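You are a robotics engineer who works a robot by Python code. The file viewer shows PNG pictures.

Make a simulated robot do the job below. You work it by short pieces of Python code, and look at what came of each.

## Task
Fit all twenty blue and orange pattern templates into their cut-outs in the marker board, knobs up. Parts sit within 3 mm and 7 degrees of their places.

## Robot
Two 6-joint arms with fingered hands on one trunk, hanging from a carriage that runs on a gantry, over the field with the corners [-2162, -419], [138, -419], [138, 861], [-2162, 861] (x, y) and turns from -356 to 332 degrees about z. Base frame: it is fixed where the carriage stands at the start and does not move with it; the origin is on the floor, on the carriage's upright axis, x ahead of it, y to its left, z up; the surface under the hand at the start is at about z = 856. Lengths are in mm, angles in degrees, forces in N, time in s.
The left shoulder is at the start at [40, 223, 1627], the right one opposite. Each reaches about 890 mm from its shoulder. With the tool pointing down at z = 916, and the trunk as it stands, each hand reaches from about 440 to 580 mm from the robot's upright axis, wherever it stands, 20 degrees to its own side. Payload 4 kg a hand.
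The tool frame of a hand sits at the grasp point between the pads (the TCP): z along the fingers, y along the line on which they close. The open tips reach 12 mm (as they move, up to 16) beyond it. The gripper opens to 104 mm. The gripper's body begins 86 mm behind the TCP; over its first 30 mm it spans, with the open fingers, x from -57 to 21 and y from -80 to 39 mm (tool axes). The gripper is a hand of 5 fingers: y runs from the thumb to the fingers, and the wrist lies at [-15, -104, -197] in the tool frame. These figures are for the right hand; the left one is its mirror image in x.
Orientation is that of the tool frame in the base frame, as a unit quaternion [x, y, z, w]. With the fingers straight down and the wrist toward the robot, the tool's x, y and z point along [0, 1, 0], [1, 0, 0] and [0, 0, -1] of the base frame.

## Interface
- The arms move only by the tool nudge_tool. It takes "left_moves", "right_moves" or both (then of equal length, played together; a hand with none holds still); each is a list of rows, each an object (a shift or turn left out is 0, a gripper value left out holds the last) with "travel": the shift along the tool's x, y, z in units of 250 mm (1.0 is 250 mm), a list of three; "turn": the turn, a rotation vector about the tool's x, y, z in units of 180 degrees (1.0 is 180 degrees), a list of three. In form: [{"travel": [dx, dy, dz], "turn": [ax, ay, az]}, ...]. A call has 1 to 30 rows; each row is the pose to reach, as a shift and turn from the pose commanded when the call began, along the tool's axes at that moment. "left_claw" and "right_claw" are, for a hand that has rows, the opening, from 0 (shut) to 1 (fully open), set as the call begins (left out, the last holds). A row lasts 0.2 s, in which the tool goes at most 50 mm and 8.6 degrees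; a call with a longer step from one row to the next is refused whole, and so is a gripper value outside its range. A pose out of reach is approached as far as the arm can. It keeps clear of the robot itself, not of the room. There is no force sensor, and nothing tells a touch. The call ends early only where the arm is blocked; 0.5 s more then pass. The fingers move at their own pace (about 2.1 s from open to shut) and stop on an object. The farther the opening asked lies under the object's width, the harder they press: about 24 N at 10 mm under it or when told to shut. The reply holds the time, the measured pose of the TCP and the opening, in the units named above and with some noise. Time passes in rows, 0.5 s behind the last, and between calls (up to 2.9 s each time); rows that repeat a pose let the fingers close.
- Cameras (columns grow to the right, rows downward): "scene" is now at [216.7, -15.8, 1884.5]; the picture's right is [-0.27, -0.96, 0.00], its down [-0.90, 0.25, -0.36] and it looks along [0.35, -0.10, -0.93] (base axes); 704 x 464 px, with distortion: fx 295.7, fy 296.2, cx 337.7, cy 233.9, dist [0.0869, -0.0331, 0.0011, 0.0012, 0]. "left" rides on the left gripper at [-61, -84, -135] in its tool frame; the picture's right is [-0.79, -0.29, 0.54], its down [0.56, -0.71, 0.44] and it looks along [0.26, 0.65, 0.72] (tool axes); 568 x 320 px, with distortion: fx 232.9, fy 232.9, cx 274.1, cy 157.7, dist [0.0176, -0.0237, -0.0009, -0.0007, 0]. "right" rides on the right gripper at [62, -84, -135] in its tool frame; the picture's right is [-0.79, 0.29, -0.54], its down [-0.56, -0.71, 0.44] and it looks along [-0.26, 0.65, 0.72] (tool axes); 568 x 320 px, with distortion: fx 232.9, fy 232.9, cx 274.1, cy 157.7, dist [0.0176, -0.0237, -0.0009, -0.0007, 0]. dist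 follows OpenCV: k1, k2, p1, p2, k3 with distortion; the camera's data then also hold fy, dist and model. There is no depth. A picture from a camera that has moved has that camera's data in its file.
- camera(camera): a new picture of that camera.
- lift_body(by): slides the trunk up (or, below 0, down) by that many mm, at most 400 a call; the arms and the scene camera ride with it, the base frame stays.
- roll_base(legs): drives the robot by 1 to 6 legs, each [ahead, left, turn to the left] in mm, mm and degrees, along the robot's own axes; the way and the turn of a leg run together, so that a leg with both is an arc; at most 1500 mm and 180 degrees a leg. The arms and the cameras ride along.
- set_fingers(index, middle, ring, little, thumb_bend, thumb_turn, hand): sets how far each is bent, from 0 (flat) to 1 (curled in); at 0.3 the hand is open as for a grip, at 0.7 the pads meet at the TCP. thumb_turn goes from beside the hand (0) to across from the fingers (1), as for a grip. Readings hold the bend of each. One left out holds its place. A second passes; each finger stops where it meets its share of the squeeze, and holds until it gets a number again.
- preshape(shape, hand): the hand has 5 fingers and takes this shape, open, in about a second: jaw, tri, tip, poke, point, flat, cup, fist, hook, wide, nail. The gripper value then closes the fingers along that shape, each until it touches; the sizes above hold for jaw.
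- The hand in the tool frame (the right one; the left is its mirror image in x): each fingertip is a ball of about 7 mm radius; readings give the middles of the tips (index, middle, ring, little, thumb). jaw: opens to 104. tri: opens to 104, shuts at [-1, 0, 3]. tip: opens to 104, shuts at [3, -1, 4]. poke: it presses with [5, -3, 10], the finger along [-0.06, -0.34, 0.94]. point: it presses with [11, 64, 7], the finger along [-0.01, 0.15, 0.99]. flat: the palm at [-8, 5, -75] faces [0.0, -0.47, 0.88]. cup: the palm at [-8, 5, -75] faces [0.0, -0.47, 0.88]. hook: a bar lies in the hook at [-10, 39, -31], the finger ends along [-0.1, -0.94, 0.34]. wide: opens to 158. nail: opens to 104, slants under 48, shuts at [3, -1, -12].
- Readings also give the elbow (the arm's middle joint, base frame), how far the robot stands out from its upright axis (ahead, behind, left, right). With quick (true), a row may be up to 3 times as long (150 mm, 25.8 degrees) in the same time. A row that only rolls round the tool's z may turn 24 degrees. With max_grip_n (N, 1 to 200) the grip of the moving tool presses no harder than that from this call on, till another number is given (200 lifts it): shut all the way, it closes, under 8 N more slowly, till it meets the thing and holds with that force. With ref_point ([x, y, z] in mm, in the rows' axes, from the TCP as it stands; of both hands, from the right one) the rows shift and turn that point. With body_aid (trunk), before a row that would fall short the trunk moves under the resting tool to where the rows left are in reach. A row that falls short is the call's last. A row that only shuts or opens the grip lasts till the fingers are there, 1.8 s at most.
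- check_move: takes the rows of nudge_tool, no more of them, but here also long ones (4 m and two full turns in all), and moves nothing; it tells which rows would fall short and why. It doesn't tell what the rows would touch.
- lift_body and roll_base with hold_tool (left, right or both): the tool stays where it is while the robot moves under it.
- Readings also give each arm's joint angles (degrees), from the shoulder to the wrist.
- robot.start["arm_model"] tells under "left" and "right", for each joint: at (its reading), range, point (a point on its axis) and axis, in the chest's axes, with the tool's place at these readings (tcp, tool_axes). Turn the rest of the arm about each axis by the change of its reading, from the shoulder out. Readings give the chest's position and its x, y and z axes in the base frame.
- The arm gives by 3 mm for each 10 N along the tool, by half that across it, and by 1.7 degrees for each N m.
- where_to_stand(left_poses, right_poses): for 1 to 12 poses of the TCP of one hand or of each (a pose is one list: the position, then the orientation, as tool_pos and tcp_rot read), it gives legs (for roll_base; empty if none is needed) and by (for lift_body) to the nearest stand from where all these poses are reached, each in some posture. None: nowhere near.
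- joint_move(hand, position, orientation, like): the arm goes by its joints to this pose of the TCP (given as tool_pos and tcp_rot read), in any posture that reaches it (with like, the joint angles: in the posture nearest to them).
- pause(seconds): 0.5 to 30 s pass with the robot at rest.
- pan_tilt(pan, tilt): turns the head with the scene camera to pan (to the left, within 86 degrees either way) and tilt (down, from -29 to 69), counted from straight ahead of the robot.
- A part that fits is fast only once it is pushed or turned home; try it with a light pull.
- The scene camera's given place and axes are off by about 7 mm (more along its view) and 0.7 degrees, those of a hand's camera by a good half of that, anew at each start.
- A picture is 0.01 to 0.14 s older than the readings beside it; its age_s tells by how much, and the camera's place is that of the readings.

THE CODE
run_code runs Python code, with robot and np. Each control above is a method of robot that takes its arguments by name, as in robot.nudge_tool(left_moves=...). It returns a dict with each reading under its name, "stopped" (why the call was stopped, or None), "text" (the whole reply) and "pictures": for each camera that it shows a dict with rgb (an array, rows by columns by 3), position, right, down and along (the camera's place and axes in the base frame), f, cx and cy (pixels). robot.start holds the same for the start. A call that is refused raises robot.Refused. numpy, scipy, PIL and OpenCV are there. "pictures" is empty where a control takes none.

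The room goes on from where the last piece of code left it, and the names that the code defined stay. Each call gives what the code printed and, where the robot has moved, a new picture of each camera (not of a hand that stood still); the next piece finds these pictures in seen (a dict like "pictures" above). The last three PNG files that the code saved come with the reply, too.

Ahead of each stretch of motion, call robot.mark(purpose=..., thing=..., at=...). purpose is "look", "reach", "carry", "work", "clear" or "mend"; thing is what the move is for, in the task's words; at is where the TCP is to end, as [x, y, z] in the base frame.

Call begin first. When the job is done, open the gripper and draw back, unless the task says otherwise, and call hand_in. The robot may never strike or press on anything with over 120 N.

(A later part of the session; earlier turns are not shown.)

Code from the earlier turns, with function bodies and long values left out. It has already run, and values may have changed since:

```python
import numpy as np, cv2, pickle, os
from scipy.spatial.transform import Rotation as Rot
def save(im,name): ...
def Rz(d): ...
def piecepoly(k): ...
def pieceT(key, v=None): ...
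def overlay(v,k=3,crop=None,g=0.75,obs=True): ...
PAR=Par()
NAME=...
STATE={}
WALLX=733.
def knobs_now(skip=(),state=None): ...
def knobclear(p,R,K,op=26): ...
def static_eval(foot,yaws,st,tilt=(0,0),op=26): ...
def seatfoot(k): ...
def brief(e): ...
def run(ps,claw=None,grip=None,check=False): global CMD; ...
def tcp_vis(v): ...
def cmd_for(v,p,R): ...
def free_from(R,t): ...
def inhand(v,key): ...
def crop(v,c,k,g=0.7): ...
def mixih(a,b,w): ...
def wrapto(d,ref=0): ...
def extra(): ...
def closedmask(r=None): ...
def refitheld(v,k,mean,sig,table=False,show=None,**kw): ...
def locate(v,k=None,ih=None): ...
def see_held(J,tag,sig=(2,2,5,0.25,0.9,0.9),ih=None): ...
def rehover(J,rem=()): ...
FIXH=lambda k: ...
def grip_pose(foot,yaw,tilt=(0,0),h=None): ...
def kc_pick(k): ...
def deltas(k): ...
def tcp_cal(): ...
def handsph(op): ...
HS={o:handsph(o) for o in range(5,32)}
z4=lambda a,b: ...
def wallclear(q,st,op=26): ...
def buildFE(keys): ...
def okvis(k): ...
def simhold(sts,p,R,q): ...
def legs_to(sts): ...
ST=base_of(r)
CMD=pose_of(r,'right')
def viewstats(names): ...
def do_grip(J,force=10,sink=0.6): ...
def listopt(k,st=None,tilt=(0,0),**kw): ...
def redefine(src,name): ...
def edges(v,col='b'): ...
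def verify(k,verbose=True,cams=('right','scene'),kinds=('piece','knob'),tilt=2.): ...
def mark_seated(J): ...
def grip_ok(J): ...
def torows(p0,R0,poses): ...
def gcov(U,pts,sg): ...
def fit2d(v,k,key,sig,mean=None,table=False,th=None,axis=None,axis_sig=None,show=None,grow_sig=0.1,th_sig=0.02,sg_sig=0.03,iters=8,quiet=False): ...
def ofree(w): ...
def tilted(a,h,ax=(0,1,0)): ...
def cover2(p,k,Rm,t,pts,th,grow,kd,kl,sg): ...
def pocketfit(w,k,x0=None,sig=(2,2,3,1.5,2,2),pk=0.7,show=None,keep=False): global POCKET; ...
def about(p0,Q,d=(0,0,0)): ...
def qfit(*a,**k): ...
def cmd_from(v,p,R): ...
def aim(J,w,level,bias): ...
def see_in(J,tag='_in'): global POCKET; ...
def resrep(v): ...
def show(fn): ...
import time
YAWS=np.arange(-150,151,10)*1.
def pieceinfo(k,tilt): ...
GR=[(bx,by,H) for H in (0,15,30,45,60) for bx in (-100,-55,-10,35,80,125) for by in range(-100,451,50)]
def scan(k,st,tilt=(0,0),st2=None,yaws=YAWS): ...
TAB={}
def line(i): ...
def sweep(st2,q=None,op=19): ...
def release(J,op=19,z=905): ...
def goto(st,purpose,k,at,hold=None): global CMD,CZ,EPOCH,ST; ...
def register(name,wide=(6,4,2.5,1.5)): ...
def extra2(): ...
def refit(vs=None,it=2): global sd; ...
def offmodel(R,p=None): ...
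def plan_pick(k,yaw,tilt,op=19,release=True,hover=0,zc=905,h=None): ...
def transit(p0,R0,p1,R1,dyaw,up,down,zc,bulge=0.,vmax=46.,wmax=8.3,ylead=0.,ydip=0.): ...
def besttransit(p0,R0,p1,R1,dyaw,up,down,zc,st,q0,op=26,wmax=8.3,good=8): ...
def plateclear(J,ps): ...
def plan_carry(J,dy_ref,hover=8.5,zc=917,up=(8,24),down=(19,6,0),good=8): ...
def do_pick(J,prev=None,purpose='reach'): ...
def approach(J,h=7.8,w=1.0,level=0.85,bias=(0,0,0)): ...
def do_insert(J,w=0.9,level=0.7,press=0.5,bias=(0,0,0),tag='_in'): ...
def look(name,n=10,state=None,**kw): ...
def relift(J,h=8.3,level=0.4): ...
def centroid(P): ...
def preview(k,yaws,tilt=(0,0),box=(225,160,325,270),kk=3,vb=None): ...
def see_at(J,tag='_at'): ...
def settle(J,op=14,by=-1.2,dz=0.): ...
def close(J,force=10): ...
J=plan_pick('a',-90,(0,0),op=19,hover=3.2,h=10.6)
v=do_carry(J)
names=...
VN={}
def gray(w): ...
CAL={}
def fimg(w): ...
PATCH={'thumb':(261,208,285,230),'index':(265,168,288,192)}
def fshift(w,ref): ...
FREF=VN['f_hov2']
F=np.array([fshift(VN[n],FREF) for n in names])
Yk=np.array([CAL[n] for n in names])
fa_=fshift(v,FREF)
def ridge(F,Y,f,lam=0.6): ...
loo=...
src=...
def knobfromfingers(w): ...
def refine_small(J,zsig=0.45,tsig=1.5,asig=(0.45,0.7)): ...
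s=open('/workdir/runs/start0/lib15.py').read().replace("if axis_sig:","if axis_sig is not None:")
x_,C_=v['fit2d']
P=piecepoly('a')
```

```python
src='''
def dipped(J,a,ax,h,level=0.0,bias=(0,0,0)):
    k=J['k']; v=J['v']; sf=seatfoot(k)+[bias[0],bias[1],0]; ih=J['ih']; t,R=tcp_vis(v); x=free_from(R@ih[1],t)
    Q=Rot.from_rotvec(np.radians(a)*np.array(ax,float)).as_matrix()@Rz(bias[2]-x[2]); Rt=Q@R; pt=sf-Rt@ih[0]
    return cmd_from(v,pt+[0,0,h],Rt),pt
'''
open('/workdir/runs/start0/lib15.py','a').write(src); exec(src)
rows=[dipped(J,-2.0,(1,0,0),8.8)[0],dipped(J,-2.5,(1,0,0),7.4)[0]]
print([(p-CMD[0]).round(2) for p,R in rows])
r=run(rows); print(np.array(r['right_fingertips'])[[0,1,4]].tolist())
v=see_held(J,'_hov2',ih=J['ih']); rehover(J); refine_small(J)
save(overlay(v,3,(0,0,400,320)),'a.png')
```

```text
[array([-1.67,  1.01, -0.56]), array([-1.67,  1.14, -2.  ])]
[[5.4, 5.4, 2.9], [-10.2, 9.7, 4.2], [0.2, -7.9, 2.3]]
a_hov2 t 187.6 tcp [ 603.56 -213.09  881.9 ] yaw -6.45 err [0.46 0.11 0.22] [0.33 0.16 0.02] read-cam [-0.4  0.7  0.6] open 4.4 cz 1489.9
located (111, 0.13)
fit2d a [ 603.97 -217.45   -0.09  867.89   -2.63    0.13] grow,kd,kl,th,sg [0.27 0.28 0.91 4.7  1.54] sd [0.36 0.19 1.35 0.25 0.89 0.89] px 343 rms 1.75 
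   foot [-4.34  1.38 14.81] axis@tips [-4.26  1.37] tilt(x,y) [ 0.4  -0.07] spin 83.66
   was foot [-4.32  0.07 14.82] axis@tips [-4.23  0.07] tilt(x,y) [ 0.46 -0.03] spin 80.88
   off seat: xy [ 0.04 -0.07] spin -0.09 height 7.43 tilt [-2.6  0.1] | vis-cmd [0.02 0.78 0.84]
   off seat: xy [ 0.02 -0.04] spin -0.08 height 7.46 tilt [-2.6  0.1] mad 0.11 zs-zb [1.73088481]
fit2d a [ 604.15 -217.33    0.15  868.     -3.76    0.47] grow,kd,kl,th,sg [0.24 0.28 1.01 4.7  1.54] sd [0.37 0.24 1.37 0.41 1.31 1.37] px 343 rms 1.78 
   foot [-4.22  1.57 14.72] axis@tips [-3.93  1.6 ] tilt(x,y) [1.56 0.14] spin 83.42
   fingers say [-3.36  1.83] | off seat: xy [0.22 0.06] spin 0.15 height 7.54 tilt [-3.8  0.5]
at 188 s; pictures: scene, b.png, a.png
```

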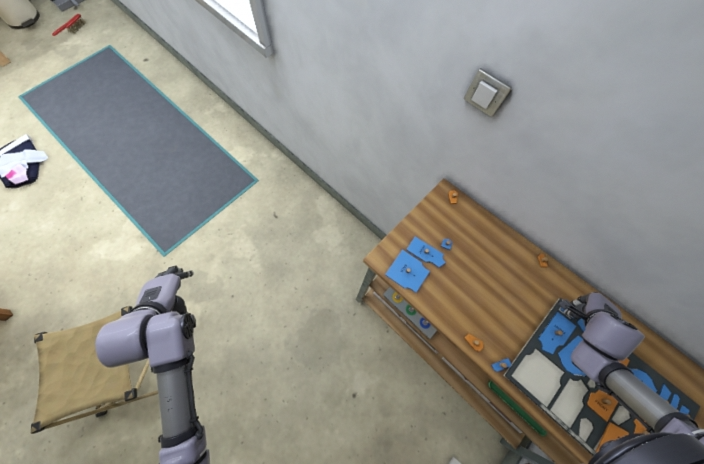

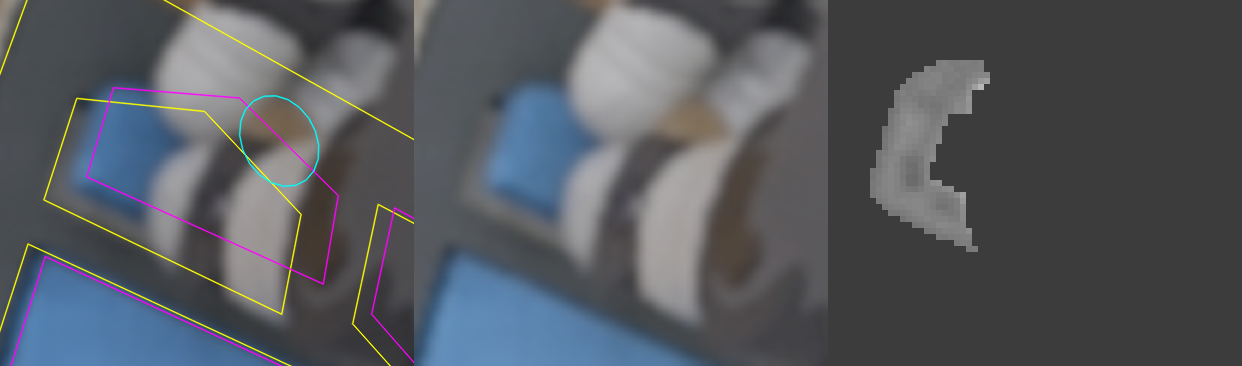

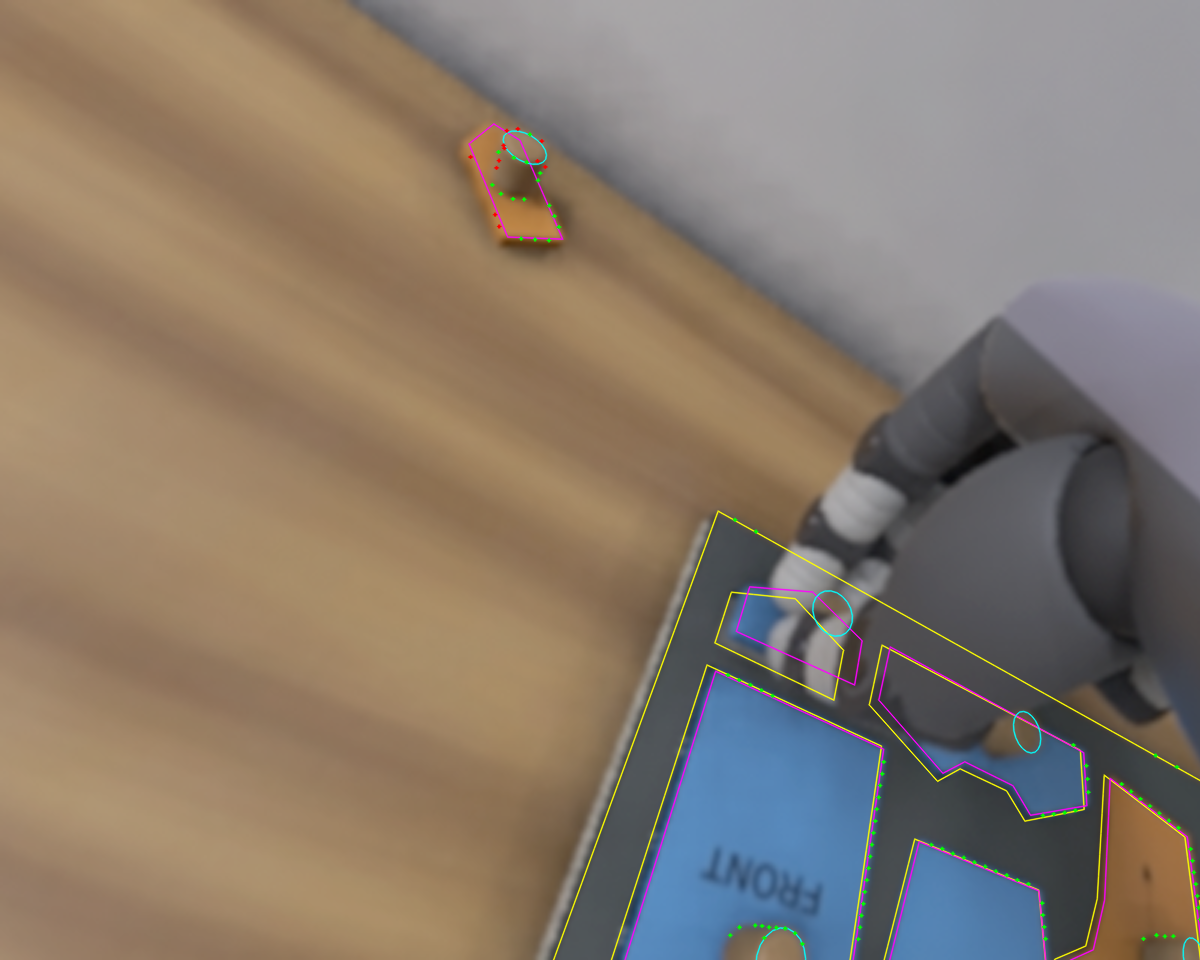

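```python
b=(0.05,0.2,0)
rows=[dipped(J,0,(1,0,0),5.2,bias=b)[0],dipped(J,0,(1,0,0),3.0,bias=b)[0],dipped(J,1.5,(1,0,0),1.3,bias=b)[0],dipped(J,2.8,(1,0,0),-0.2,bias=b)[0]]; J['pt']=dipped(J,2.8,(1,0,0),0,bias=b)[1]
r=run(rows); print(np.array(r['right_fingertips'])[[0,1,4]].tolist())
v=see_in(J)
save(np.hstack([crop(w_,(215,165,315,255),7,0.6) for w_ in (J['v'],v)]),'a.png')
```

```text
[[5.4, 5.4, 2.9], [-10.2, 9.7, 4.2], [0.2, -7.9, 2.3]]
a_in t 188.7 tcp [ 602.96 -213.7   875.79] yaw -6.60 err [0.02 0.07 1.63] [-0.09 -0.01  0.02] read-cam [-0.5 -0.2 -0.7] open 4.4 cz 1489.9
(104, 0.15) hand over target [ 0.12 -0.56 -0.49]
a_in a xy [-0.57 -0.33] spin -1.37 top 1.32 tilt [-1.   0.4] corners 1.0..1.7 gap 0.21 sd [0.5 0.2 1.6 0.5 1.4 1.5] grow 0.28 rms 1.52 
   foot [-4.19  0.8  14.67] axis@tips [-3.96  0.83] tilt(x,y) [1.23 0.18] spin 84.86
at 189 s; pictures: scene, right, b.png, a.png
```

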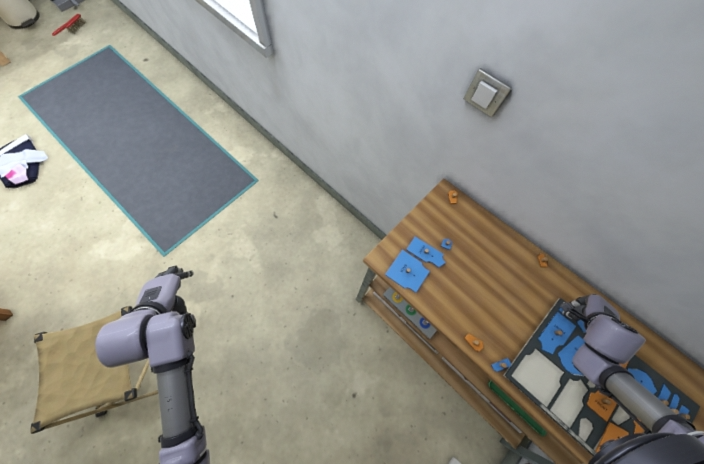

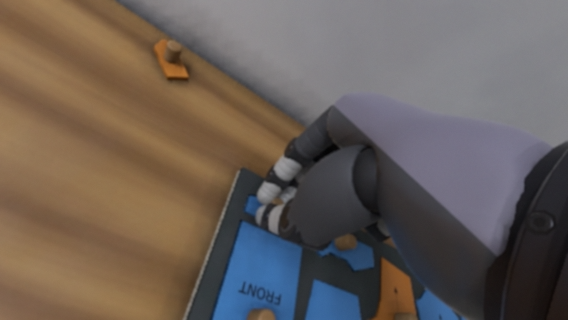

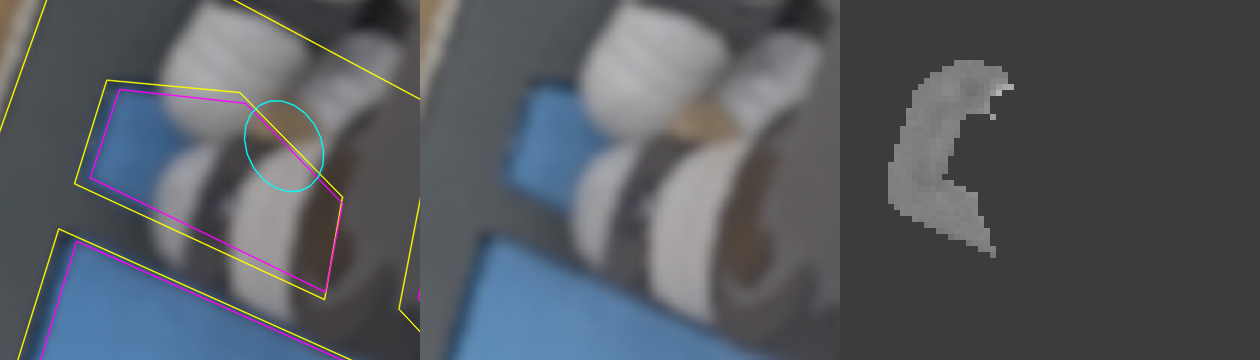

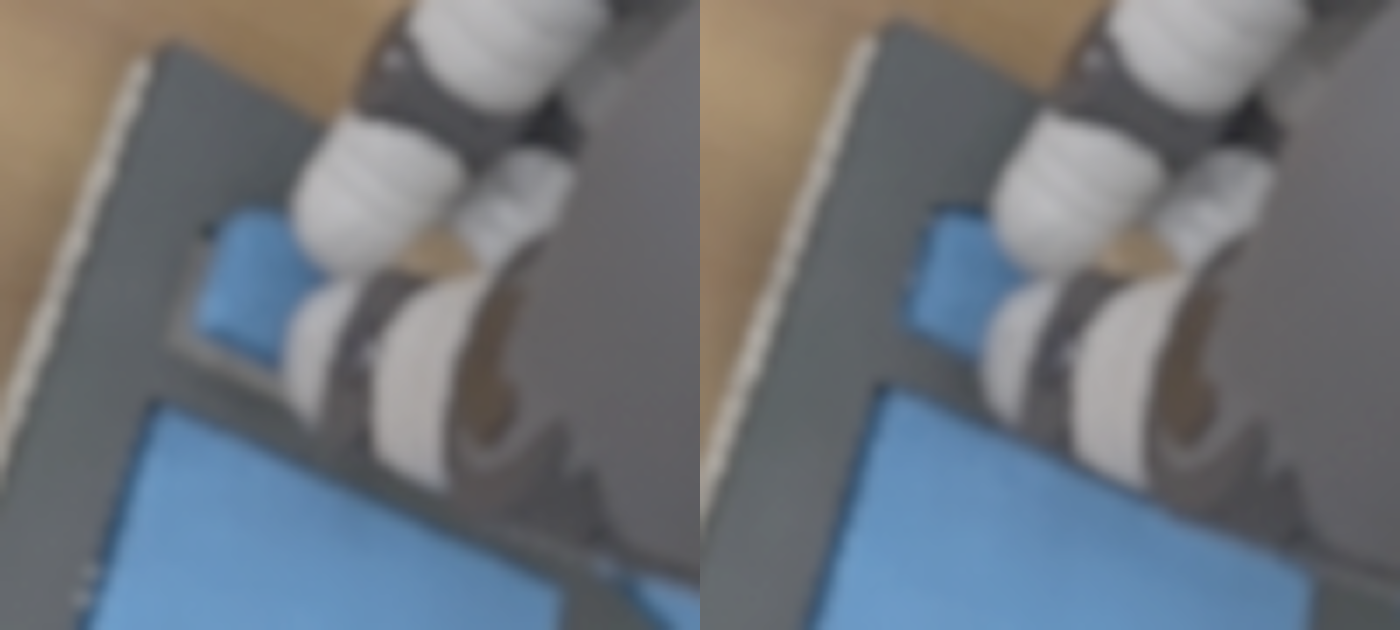

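```python
mark_seated(J)
def dry(k,yaw,tilt=(0,0),dy_ref=None,st=None,zc=910,down=(16,6,0),hover=9,good=8):
    st=ST if st is None else st; Rm,f=pieceT(STATE[k]); th=PAR[STATE[k]][2]; p0,R0=grip_pose(f,yaw,tilt); dy=wrapto(-th,0 if dy_ref is None else dy_ref); p1,R1=grip_pose(seatfoot(k),yaw+dy,tilt)
    m,w,q=static_eval(f,[yaw],st,tilt); ps,e=besttransit(p0,R0,p1+[0,0,hover],R1,dy,[8,24],list(down),zc,st,q[0],op=11,good=good); print(k,yaw,'->',round(yaw+dy),brief(e),'knobs',round(knobclear(p1,R1,knobs_now((k,)),19),1)); return e
for y in (-65,-60,-55,-50): dry('j',y)
J2=plan_pick('j',-60,(0,0))
```

```text
j -65 -> -86 {'score': 8.5, 'm': 8.5, 'w': 34.1, 'dq': 6.4, 'n': 23, 'b': (80, -16)} knobs 32.5
j -60 -> -81 {'score': 7.0, 'm': 7.0, 'w': 27.3, 'dq': 7.5, 'n': 23, 'b': (80, -26)} knobs 34.2
j -55 -> -76 {'score': 5.5, 'm': 5.5, 'w': 34.3, 'dq': 7.7, 'n': 23, 'b': (80, -26)} knobs 32.5
j -50 -> -71 {'score': 4.2, 'm': 4.2, 'w': 41.7, 'dq': 7.9, 'n': 23, 'b': (80, -26)} knobs 30.6
j blue pocket dyaw -53 {'score': 15.6, 'm': 15.6, 'w': 78.8, 'dq': 11.6, 'n': 16, 'b': (0, 0)} knobs 38.5 board 278.5 vis (0.95, 5) off [-0.2  0.4  1.7]
at 189 s; pictures: none, as the robot has not moved
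```

```python
save(np.vstack([preview('r',[-140,-120,-100,-60,20,40]),preview('m',[-90,-70,-50,-30,-10,10]),preview('k',[-110,-90,-70,-50,-30,0])]),'a.png')
def seatscan(k,st,yaws,tilt=(0,0)):
    m,w,_=static_eval(seatfoot(k)+[0,0,0],yaws,st,tilt); m2,w2,_=static_eval(seatfoot(k)+[0,0,35],yaws,st,tilt); return np.minimum(np.minimum(m,m2),np.minimum(w-25,60)*0.5)
res=[]
for st in GR:
    if st[2]>30: continue
    t_=TAB['t',st][(YAWS>=-110)&(YAWS<=30)]; r_=TAB['r',st]
    if max(t_.max(),r_.max())<7: continue
    yj=np.arange(-90,-54,10.); js=seatscan('j',st,yj); ys=np.arange(-130,61,10.); ss=seatscan('s',st,ys)
    res.append((min(t_.max(),12)+min(r_.max(),12)+np.clip(js.max(),-5,12)+np.clip(ss.max(),-5,12),st,'t%d@%d'%(t_.max(),YAWS[(YAWS>=-110)&(YAWS<=30)][t_.argmax()]),'r%d@%d'%(r_.max(),YAWS[r_.argmax()]),'j%d@%d'%(js.max(),yj[js.argmax()]),'s%d@%d'%(ss.max(),ys[ss.argmax()])))
for x in sorted(res,reverse=True)[:14]: print(x[1:])
```

```text
((35, 100, 15), 't6@-110', 'r11@30', 'j23@-60', 's30@-100')
((-55, 50, 30), 't10@-100', 'r2@-110', 'j14@-60', 's30@-100')
((-10, 50, 15), 't0@-40', 'r13@40', 'j27@-60', 's30@-90')
((80, 150, 15), 't16@-110', 'r-1@-130', 'j17@-70', 's30@-120')
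((-100, 150, 15), 't17@-90', 'r11@-130', 'j-99@-90', 's30@-70')
((125, 150, 15), 't13@-110', 'r-6@-130', 'j27@-80', 's25@-120')
((-55, 150, 15), 't23@-90', 'r8@-130', 'j-99@-90', 's30@-100')
((80, 250, 0), 't15@-100', 'r8@-140', 'j-99@-90', 's30@-100')
((-10, 200, 15), 't20@-100', 'r7@-130', 'j-99@-90', 's30@-90')
((125, 250, 0), 't24@-110', 'r7@-140', 'j-99@-90', 's30@-110')
((-100, 50, 30), 't16@-90', 'r6@-110', 'j-99@-90', 's30@-100')
((-100, 100, 30), 't22@-90', 'r6@-120', 'j-99@-90', 's30@-100')
((-10, 150, 15), 't21@-100', 'r6@-130', 'j-99@-90', 's30@-110')
((-100, 100, 15), 't15@-110', 'r5@-140', 'j-99@-90', 's30@-90')
at 189 s; pictures: a.png
```

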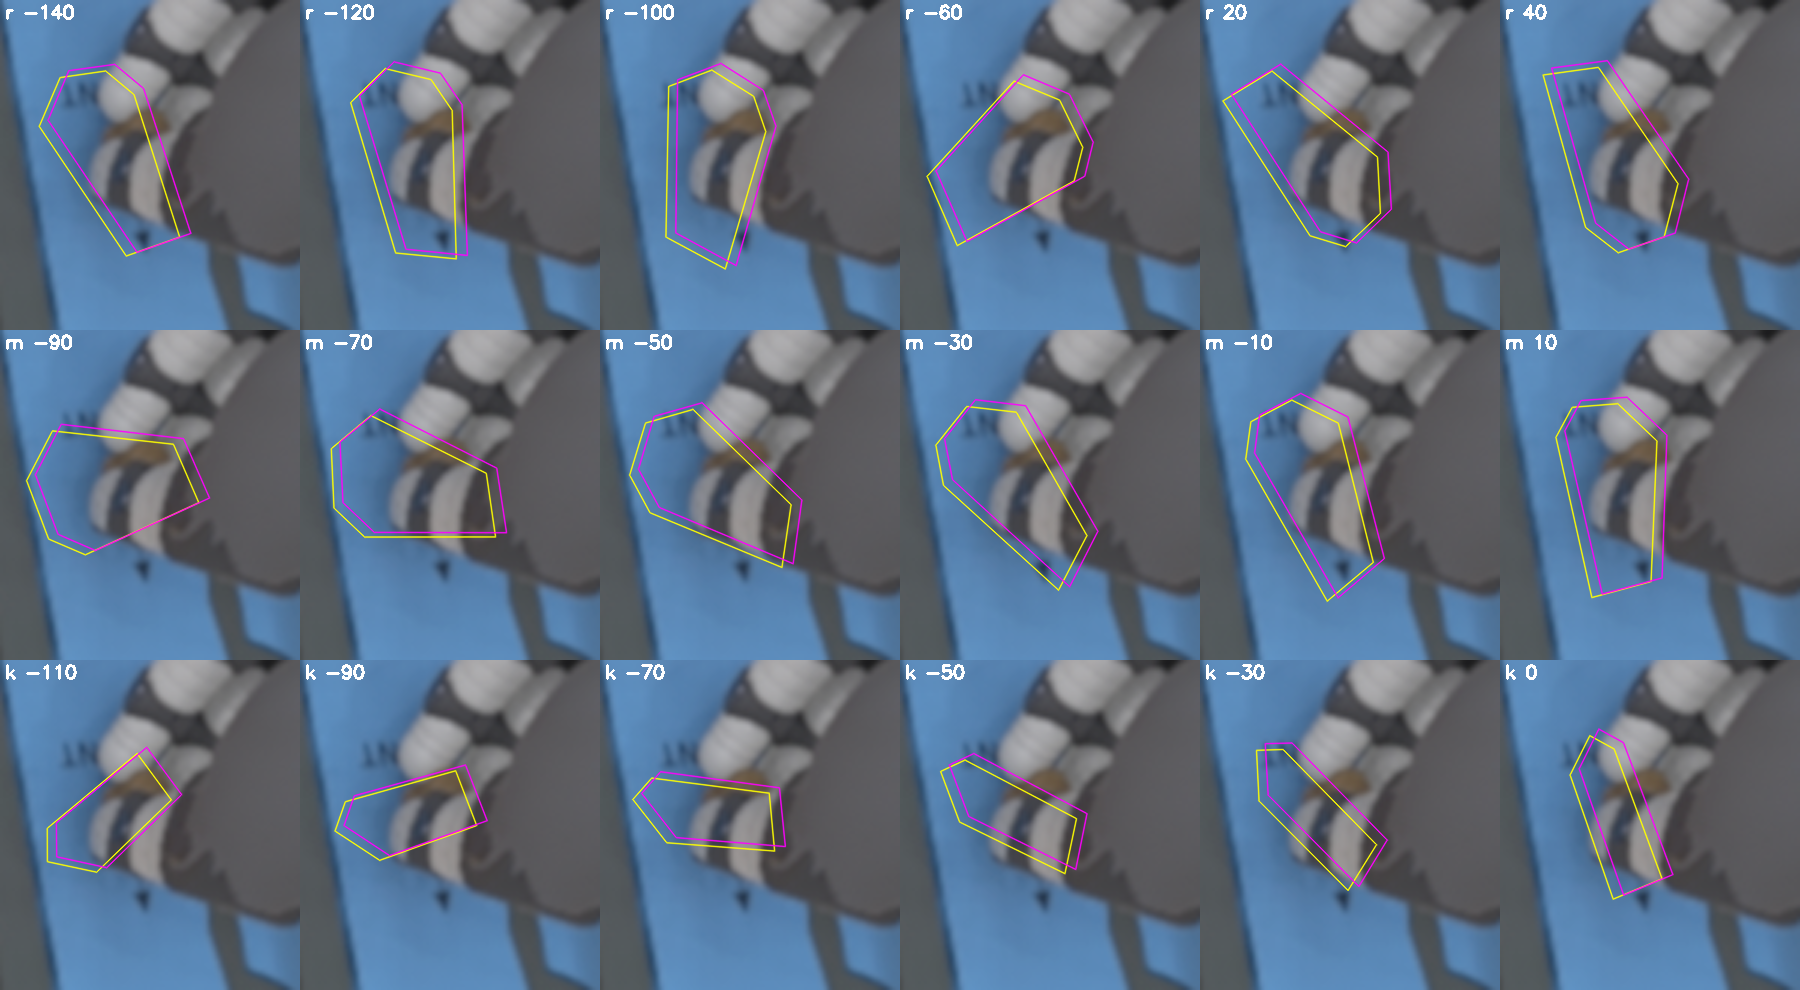

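```python
G2=[(bx,by,H) for H in (5,12,19,26) for bx in (-30,0,30,60,90,120) for by in (60,85,110,135,160,200)]
res=[]; t0=time.time()
yt=np.arange(-120,31,10.); yk=np.arange(-110,-19,10.); yj=np.arange(-90,-54,10.)
for st in G2:
    js=seatscan('j',st,yj)
    if js.max()<6: continue
    t_,_=scan('t',st,yaws=yt); r_,_=scan('r',st); kb=max((scan('k',st,tl,yaws=yk)[0].max(),tl[0],yk[scan('k',st,tl,yaws=yk)[0].argmax()]) for tl in ((8,0),(12,0)))
    res.append((np.clip(t_.max(),-5,11)+np.clip(r_.max(),-5,11)+np.clip(kb[0],-5,11),st,'t%d@%d'%(t_.max(),yt[t_.argmax()]),'r%d@%d'%(r_.max(),YAWS[r_.argmax()]),'j%d@%d'%(js.max(),yj[js.argmax()]),'k%d tilt%d @%d'%kb))
for x in sorted(res,reverse=True)[:14]: print(x[1:])
print(time.time()-t0)
for k in 'km':
    f=pieceT(STATE[k])[1]
    for tl in ((0,0),(4,0),(8,0),(12,0),(0,6),(0,-6),(-4,0)):
        yy=np.arange(-110,41,10.); out=[]
        for y in yy:
            p,R=grip_pose(f,y,tl); X=p+HS[17][:,:3]@R.T; out.append(int((WALLX-X[:,0]-HS[17][:,3]).min()))
        print(k,tl,out)
```

```text
((0, 85, 19), 't11@-110', 'r10@10', 'j19@-60', 'k-99 tilt12 @-110')
((60, 110, 12), 't5@-120', 'r12@20', 'j26@-70', 'k-2 tilt12 @-70')
((0, 85, 12), 't6@-40', 'r10@30', 'j12@-60', 'k-99 tilt12 @-110')
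((120, 160, 5), 't7@-70', 'r8@20', 'j21@-70', 'k-17 tilt12 @-80')
((60, 135, 5), 't6@-50', 'r8@20', 'j6@-60', 'k-99 tilt12 @-110')
((90, 160, 19), 't18@-110', 'r3@-130', 'j15@-70', 'k-99 tilt12 @-110')
((30, 110, 26), 't16@-100', 'r2@-120', 'j19@-70', 'k-99 tilt12 @-110')
((120, 110, 19), 't8@-120', 'r-99@-150', 'j30@-90', 'k5 tilt12 @-70')
((60, 110, 5), 't2@-40', 'r12@30', 'j23@-60', 'k-99 tilt12 @-110')
((60, 135, 19), 't17@-100', 'r1@-130', 'j18@-70', 'k-99 tilt12 @-110')
((30, 135, 26), 't17@-100', 'r0@-120', 'j6@-60', 'k-99 tilt12 @-110')
((60, 60, 26), 't6@-120', 'r-99@-150', 'j30@-90', 'k5 tilt12 @-70')
((60, 110, 26), 't13@-110', 'r0@-120', 'j25@-80', 'k-99 tilt12 @-110')
((90, 160, 12), 't15@-110', 'r0@-140', 'j13@-70', 'k-40 tilt12 @-90')
5.685790777206421
k (0, 0) [-78, -66, -53, -37, -20, -4, -9, -13, -15, -16, -16, -17, -18, -17, -20, -24]
k (4, 0) [-68, -57, -43, -28, -11, -2, -7, -11, -14, -15, -16, -17, -18, -18, -23, -28]
k (8, 0) [-59, -47, -33, -18, -1, 0, -5, -9, -13, -15, -15, -17, -18, -19, -26, -32]
k (12, 0) [-49, -37, -22, -7, 7, 1, -3, -8, -11, -14, -15, -17, -19, -21, -29, -35]
k (0, 6) [-73, -64, -53, -40, -25, -10, -11, -15, -18, -19, -19, -20, -21, -23, -28, -31]
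k (0, -6) [-82, -69, -53, -35, -15, -2, -7, -10, -12, -13, -12, -13, -14, -14, -13, -17]
k (-4, 0) [-87, -76, -62, -47, -29, -10, -11, -14, -16, -17, -16, -17, -17, -16, -17, -20]
m (0, 0) [-71, -60, -46, -30, -13, 2, -2, -6, -8, -9, -9, -10, -11, -10, -14, -17]
m (4, 0) [-62, -50, -36, -21, -4, 4, 0, -4, -7, -8, -9, -10, -11, -11, -16, -21]
m (8, 0) [-52, -40, -26, -11, 4, 6, 1, -3, -6, -8, -8, -10, -12, -12, -19, -25]
m (12, 0) [-42, -30, -16, -1, 14, 8, 2, -1, -4, -7, -8, -10, -12, -14, -22, -28]
m (0, 6) [-66, -57, -46, -33, -18, -3, -4, -8, -11, -12, -12, -13, -14, -16, -21, -24]
m (0, -6) [-76, -62, -46, -28, -8, 3, 0, -3, -5, -6, -5, -6, -7, -7, -6, -11]
m (-4, 0) [-80, -69, -55, -40, -22, -4, -4, -7, -9, -10, -10, -10, -10, -9, -11, -14]
at 189 s; pictures: none, as the robot has not moved
```

```python
Cst=(0,85,19)
print(seatscan('j',Cst,np.arange(-85,-44,5.)).round())
J=plan_pick('j',-42,(0,0),hover=1.0)
v=do_pick(J,'a')
save(overlay(v,3,(0,0,400,320)),'a.png')
```

```text
[-0.  8. 13. 16. 19. 20. 19. 16. 14.]
j blue pocket dyaw -35 {'score': 15.5, 'm': 15.5, 'w': 78.8, 'dq': 10.0, 'n': 16, 'b': (0, 0)} knobs 38.5 board 278.8 vis (0.96, 5) off [0.  0.8 1.7]
j_at t 193.4 tcp [541.4  140.56 870.36] yaw -42.01 err [-0.75 -0.52  2.48] [ 0.18  0.14 -0.01] read-cam [1.8 0.4 0. ] open 19.8 cz 1489.9
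fit2d j [540.36 140.65  20.92 854.35  -0.01  -0.  ] grow,kd,kl,th,sg [0.33 0.29 0.86 4.7  1.55] sd [0.12 0.22 0.61 0.29 0.1  0.1 ] px 387 rms 1.76 
(76, 0.41) map moved [-0.01 -0.04  0.  ] fit-map [-0.4   0.4   0.08  0.02] hand off by (tool) [ 0.53  1.9  -0.87] vis-cmd [1.52 0.14 1.63]
at 193 s; pictures: scene, right, b.png, a.png
```

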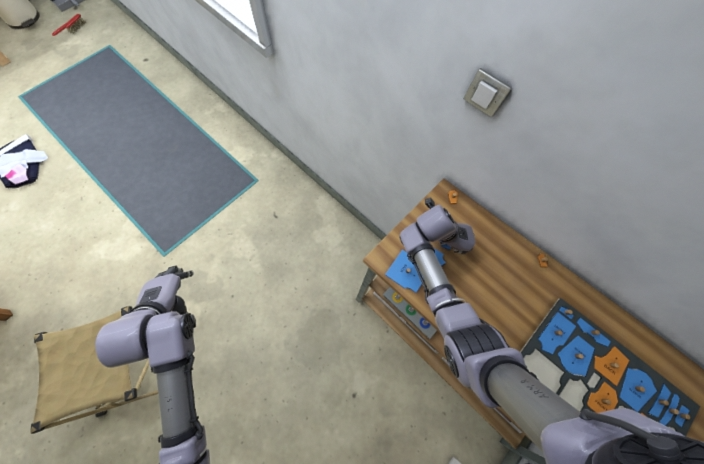

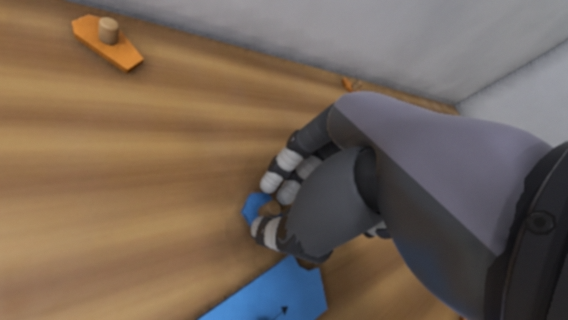

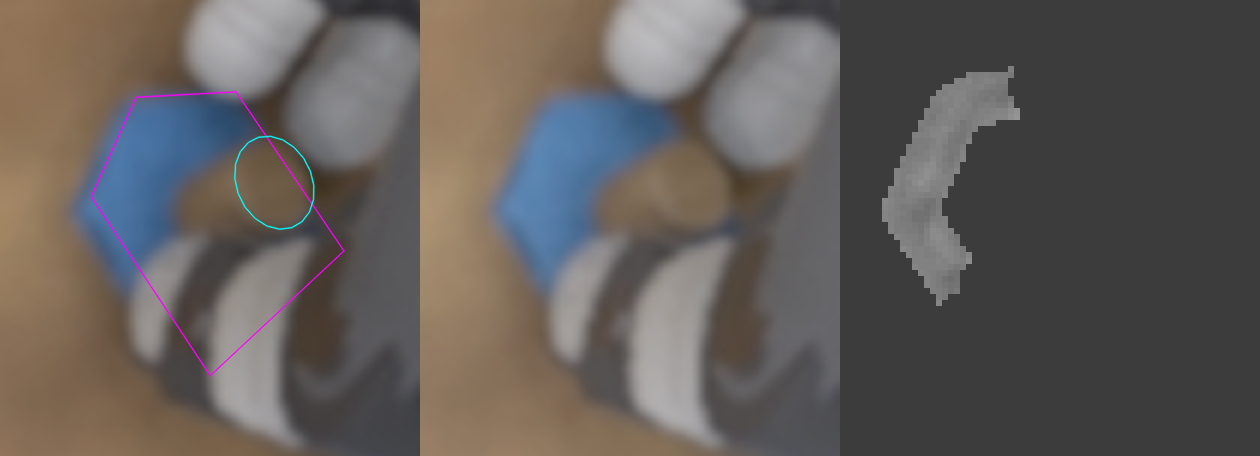

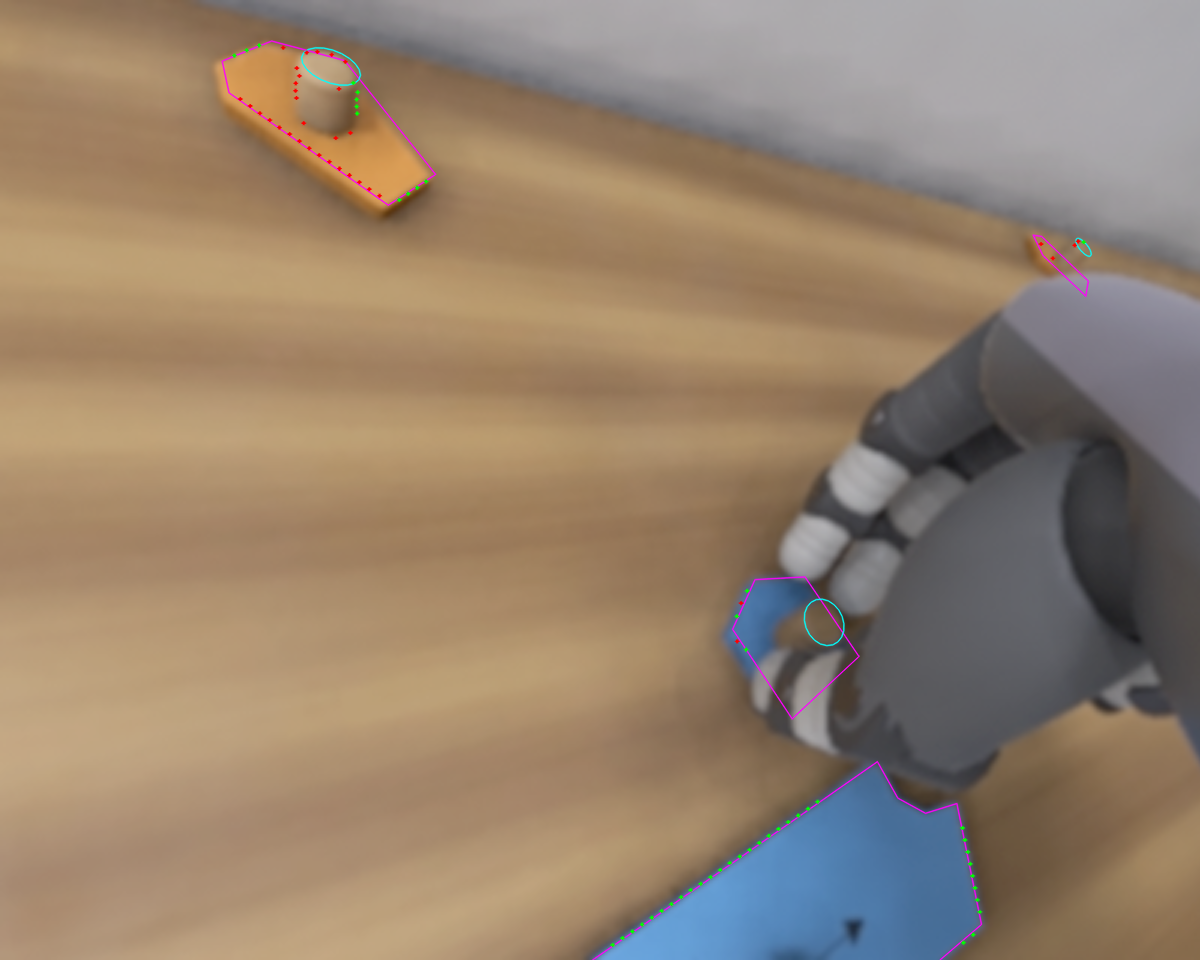

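```python
src='''
def centre(J,dz=0.,bx=0.,by=0.):
    pc,Rc=cmd_for(J['v'],J['pg']+J['Rg']@[bx,by,0]+[0,0,dz],J['Rg']); print('centre',(pc-CMD[0]).round(2)); run([(pc,CMD[1])])
'''
open('/workdir/runs/start0/lib15.py','a').write(src); exec(src)
centre(J,dz=-0.2,bx=-0.3); v=close(J); grip_ok(J); print('fingers',knobfromfingers(v).round(2)); print(sweep(Cst,op=11))
save(overlay(v,3,(0,0,400,320)),'a.png')
```

```text
centre [-1.98  0.64 -1.06]
tips [[5.9, 6.8, 4.9], [-10.1, 6.7, 4.1], [0.1, -12.7, 2.8]] open 2.5
j_grip t 195.1 tcp [539.64 141.81 869.86] yaw -41.89 err [-0.53  0.09  3.04] [0.18 0.13 0.11] read-cam [ 0.8  1.6 -1.6] open 2.5 cz 1489.9
located (99, 0.32)
fit2d j [537.88 141.83  22.64 854.3   -0.27   0.04] grow,kd,kl,th,sg [0.27 0.24 0.96 4.7  1.55] sd [0.1  0.17 0.55 0.2  0.67 0.67] px 516 rms 1.98 
   foot [-2.17 -2.56 13.64] axis@tips [-2.13 -2.62] tilt(x,y) [ 0.25 -0.35] spin 25.67
   shift on closing [-2.89  1.59] spin 1.8 vis-cmd [ 1.09 -0.01  1.11]
fingers [-2.65 -2.85]
[(149, [539, 143, 868]), (130, [561, 85, 868]), (119, [575, 27, 868]), (113, [580, -32, 868]), (105, [576, -90, 868]), (105, [565, -145, 868]), (113, [545, -197, 868])]
at 195 s; pictures: scene, right, b.png, a.png
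```

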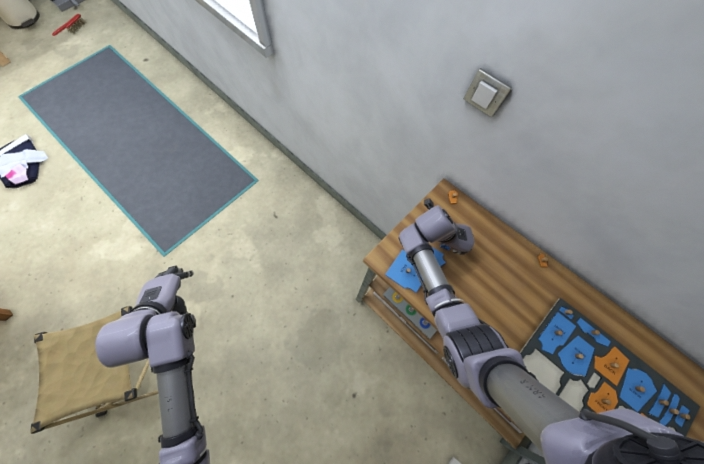

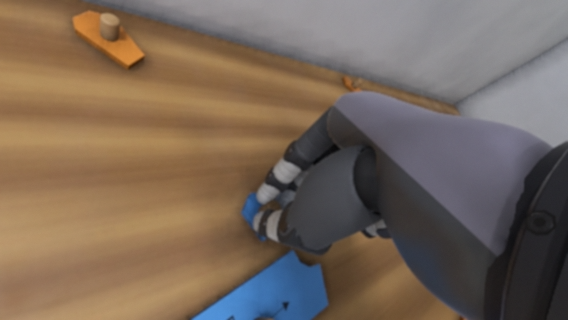

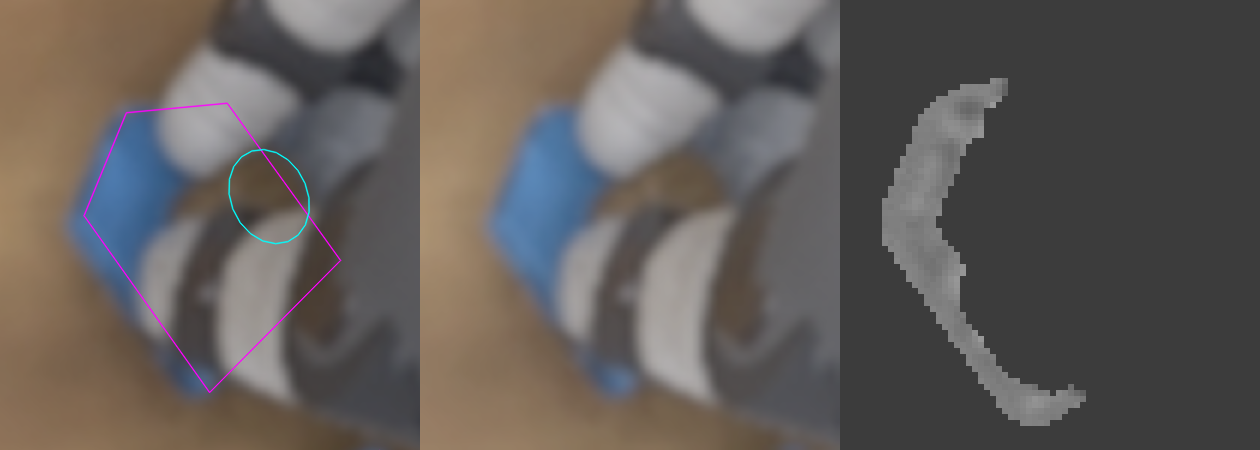

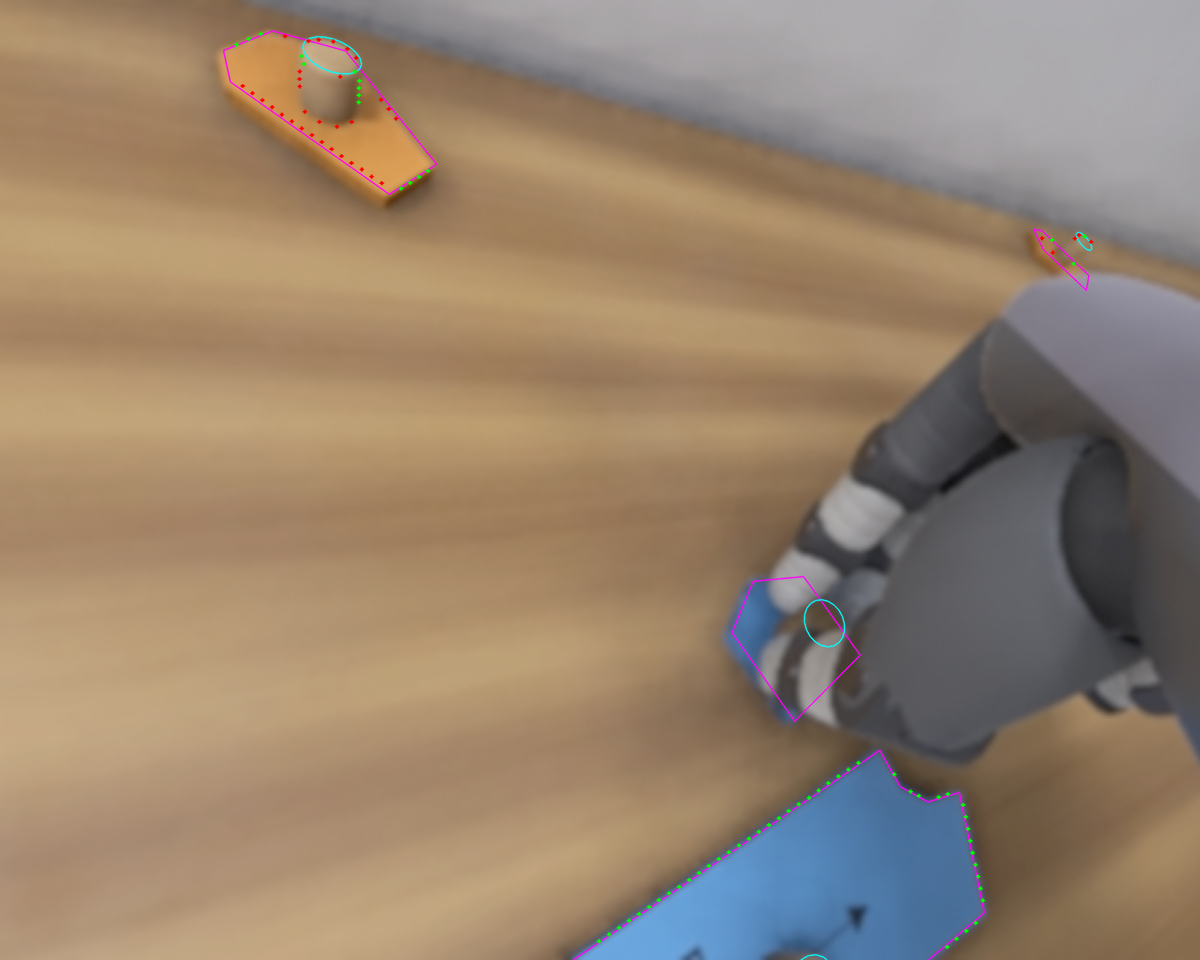

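```python
src='''
def lift(J,z=917):
    p,R=CMD; robot.mark(purpose='carry',thing=NAME[J['k']]+' template',at=[float(x) for x in (seatfoot(J['k'])+[0,0,14]).round()])
    return run([(p+[0,0,8],R),(p+[0,0,26],R),(np.r_[p[:2],z],R)])
def midlook(J):
    k=J['k']; v=look(k+'_mid',state=J['st']); v['mask']=closedmask(v['read']); vk=('view',v['name'],'right'); PAR.prior[vk]=(np.zeros(6),np.array([0.0012]*3+[2.]*3)); ih=J['ih0']
    print('located',locate(v,k,ih),locate(v,k,ih)); t,R=tcp_vis(v); m=free_from(R@ih[1],t+R@ih[0]); key=refitheld(v,k,m,[2,2,5,0.25,0.9,0.9],False,'b.png')
    J['vg']=v; J['ih0']=mixih(ih,inhand(v,key),0.7); print('vis-cmd',(t-CMD[0]).round(2)); return v
'''
open('/workdir/runs/start0/lib15.py','a').write(src); exec(src)
lift(J); goto(Cst,'carry','j',seatfoot('j')+[0,0,14])
v=midlook(J); plan_carry(J,20,hover=9,up=(),zc=912)
save(overlay(v,3,(0,0,400,320)),'a.png')
```

```text
stopped None stand [ 1.4 84.4 19.2] cz 1490.5 hand [ 547.2 -195.8  917.9] yaw -82.2 t 198.5
j_mid t 198.5 tcp [ 546.93 -195.67  919.27] yaw -82.09 err [-0.27  0.13  1.37] [-0.07  0.03  0.11] read-cam [ 0.3 -0.1 -1.4] open 1.5 cz 1490.5
located (197, 0.25) (197, 0.25)
fit2d j [ 543.92 -195.38  -17.95  905.8    -0.06    0.11] grow,kd,kl,th,sg [0.28 0.27 0.96 4.7  1.55] sd [0.64 0.36 1.92 0.25 0.9  0.89] px 138 rms 2.06 
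   foot [-2.01 -1.43 13.62] axis@tips [-1.97 -1.48] tilt(x,y) [ 0.25 -0.34] spin 25.78
vis-cmd [-1.11 -0.79  1.52]
j dyaw 17.9 to yaw -64 {'score': 21.4, 'm': 21.4, 'w': 113.3, 'dq': 7.5, 'n': 12, 'b': (0, 0)} knobs at seat 28.0 plate 18.1
at 198 s; pictures: scene, right, left, b.png, a.png
```

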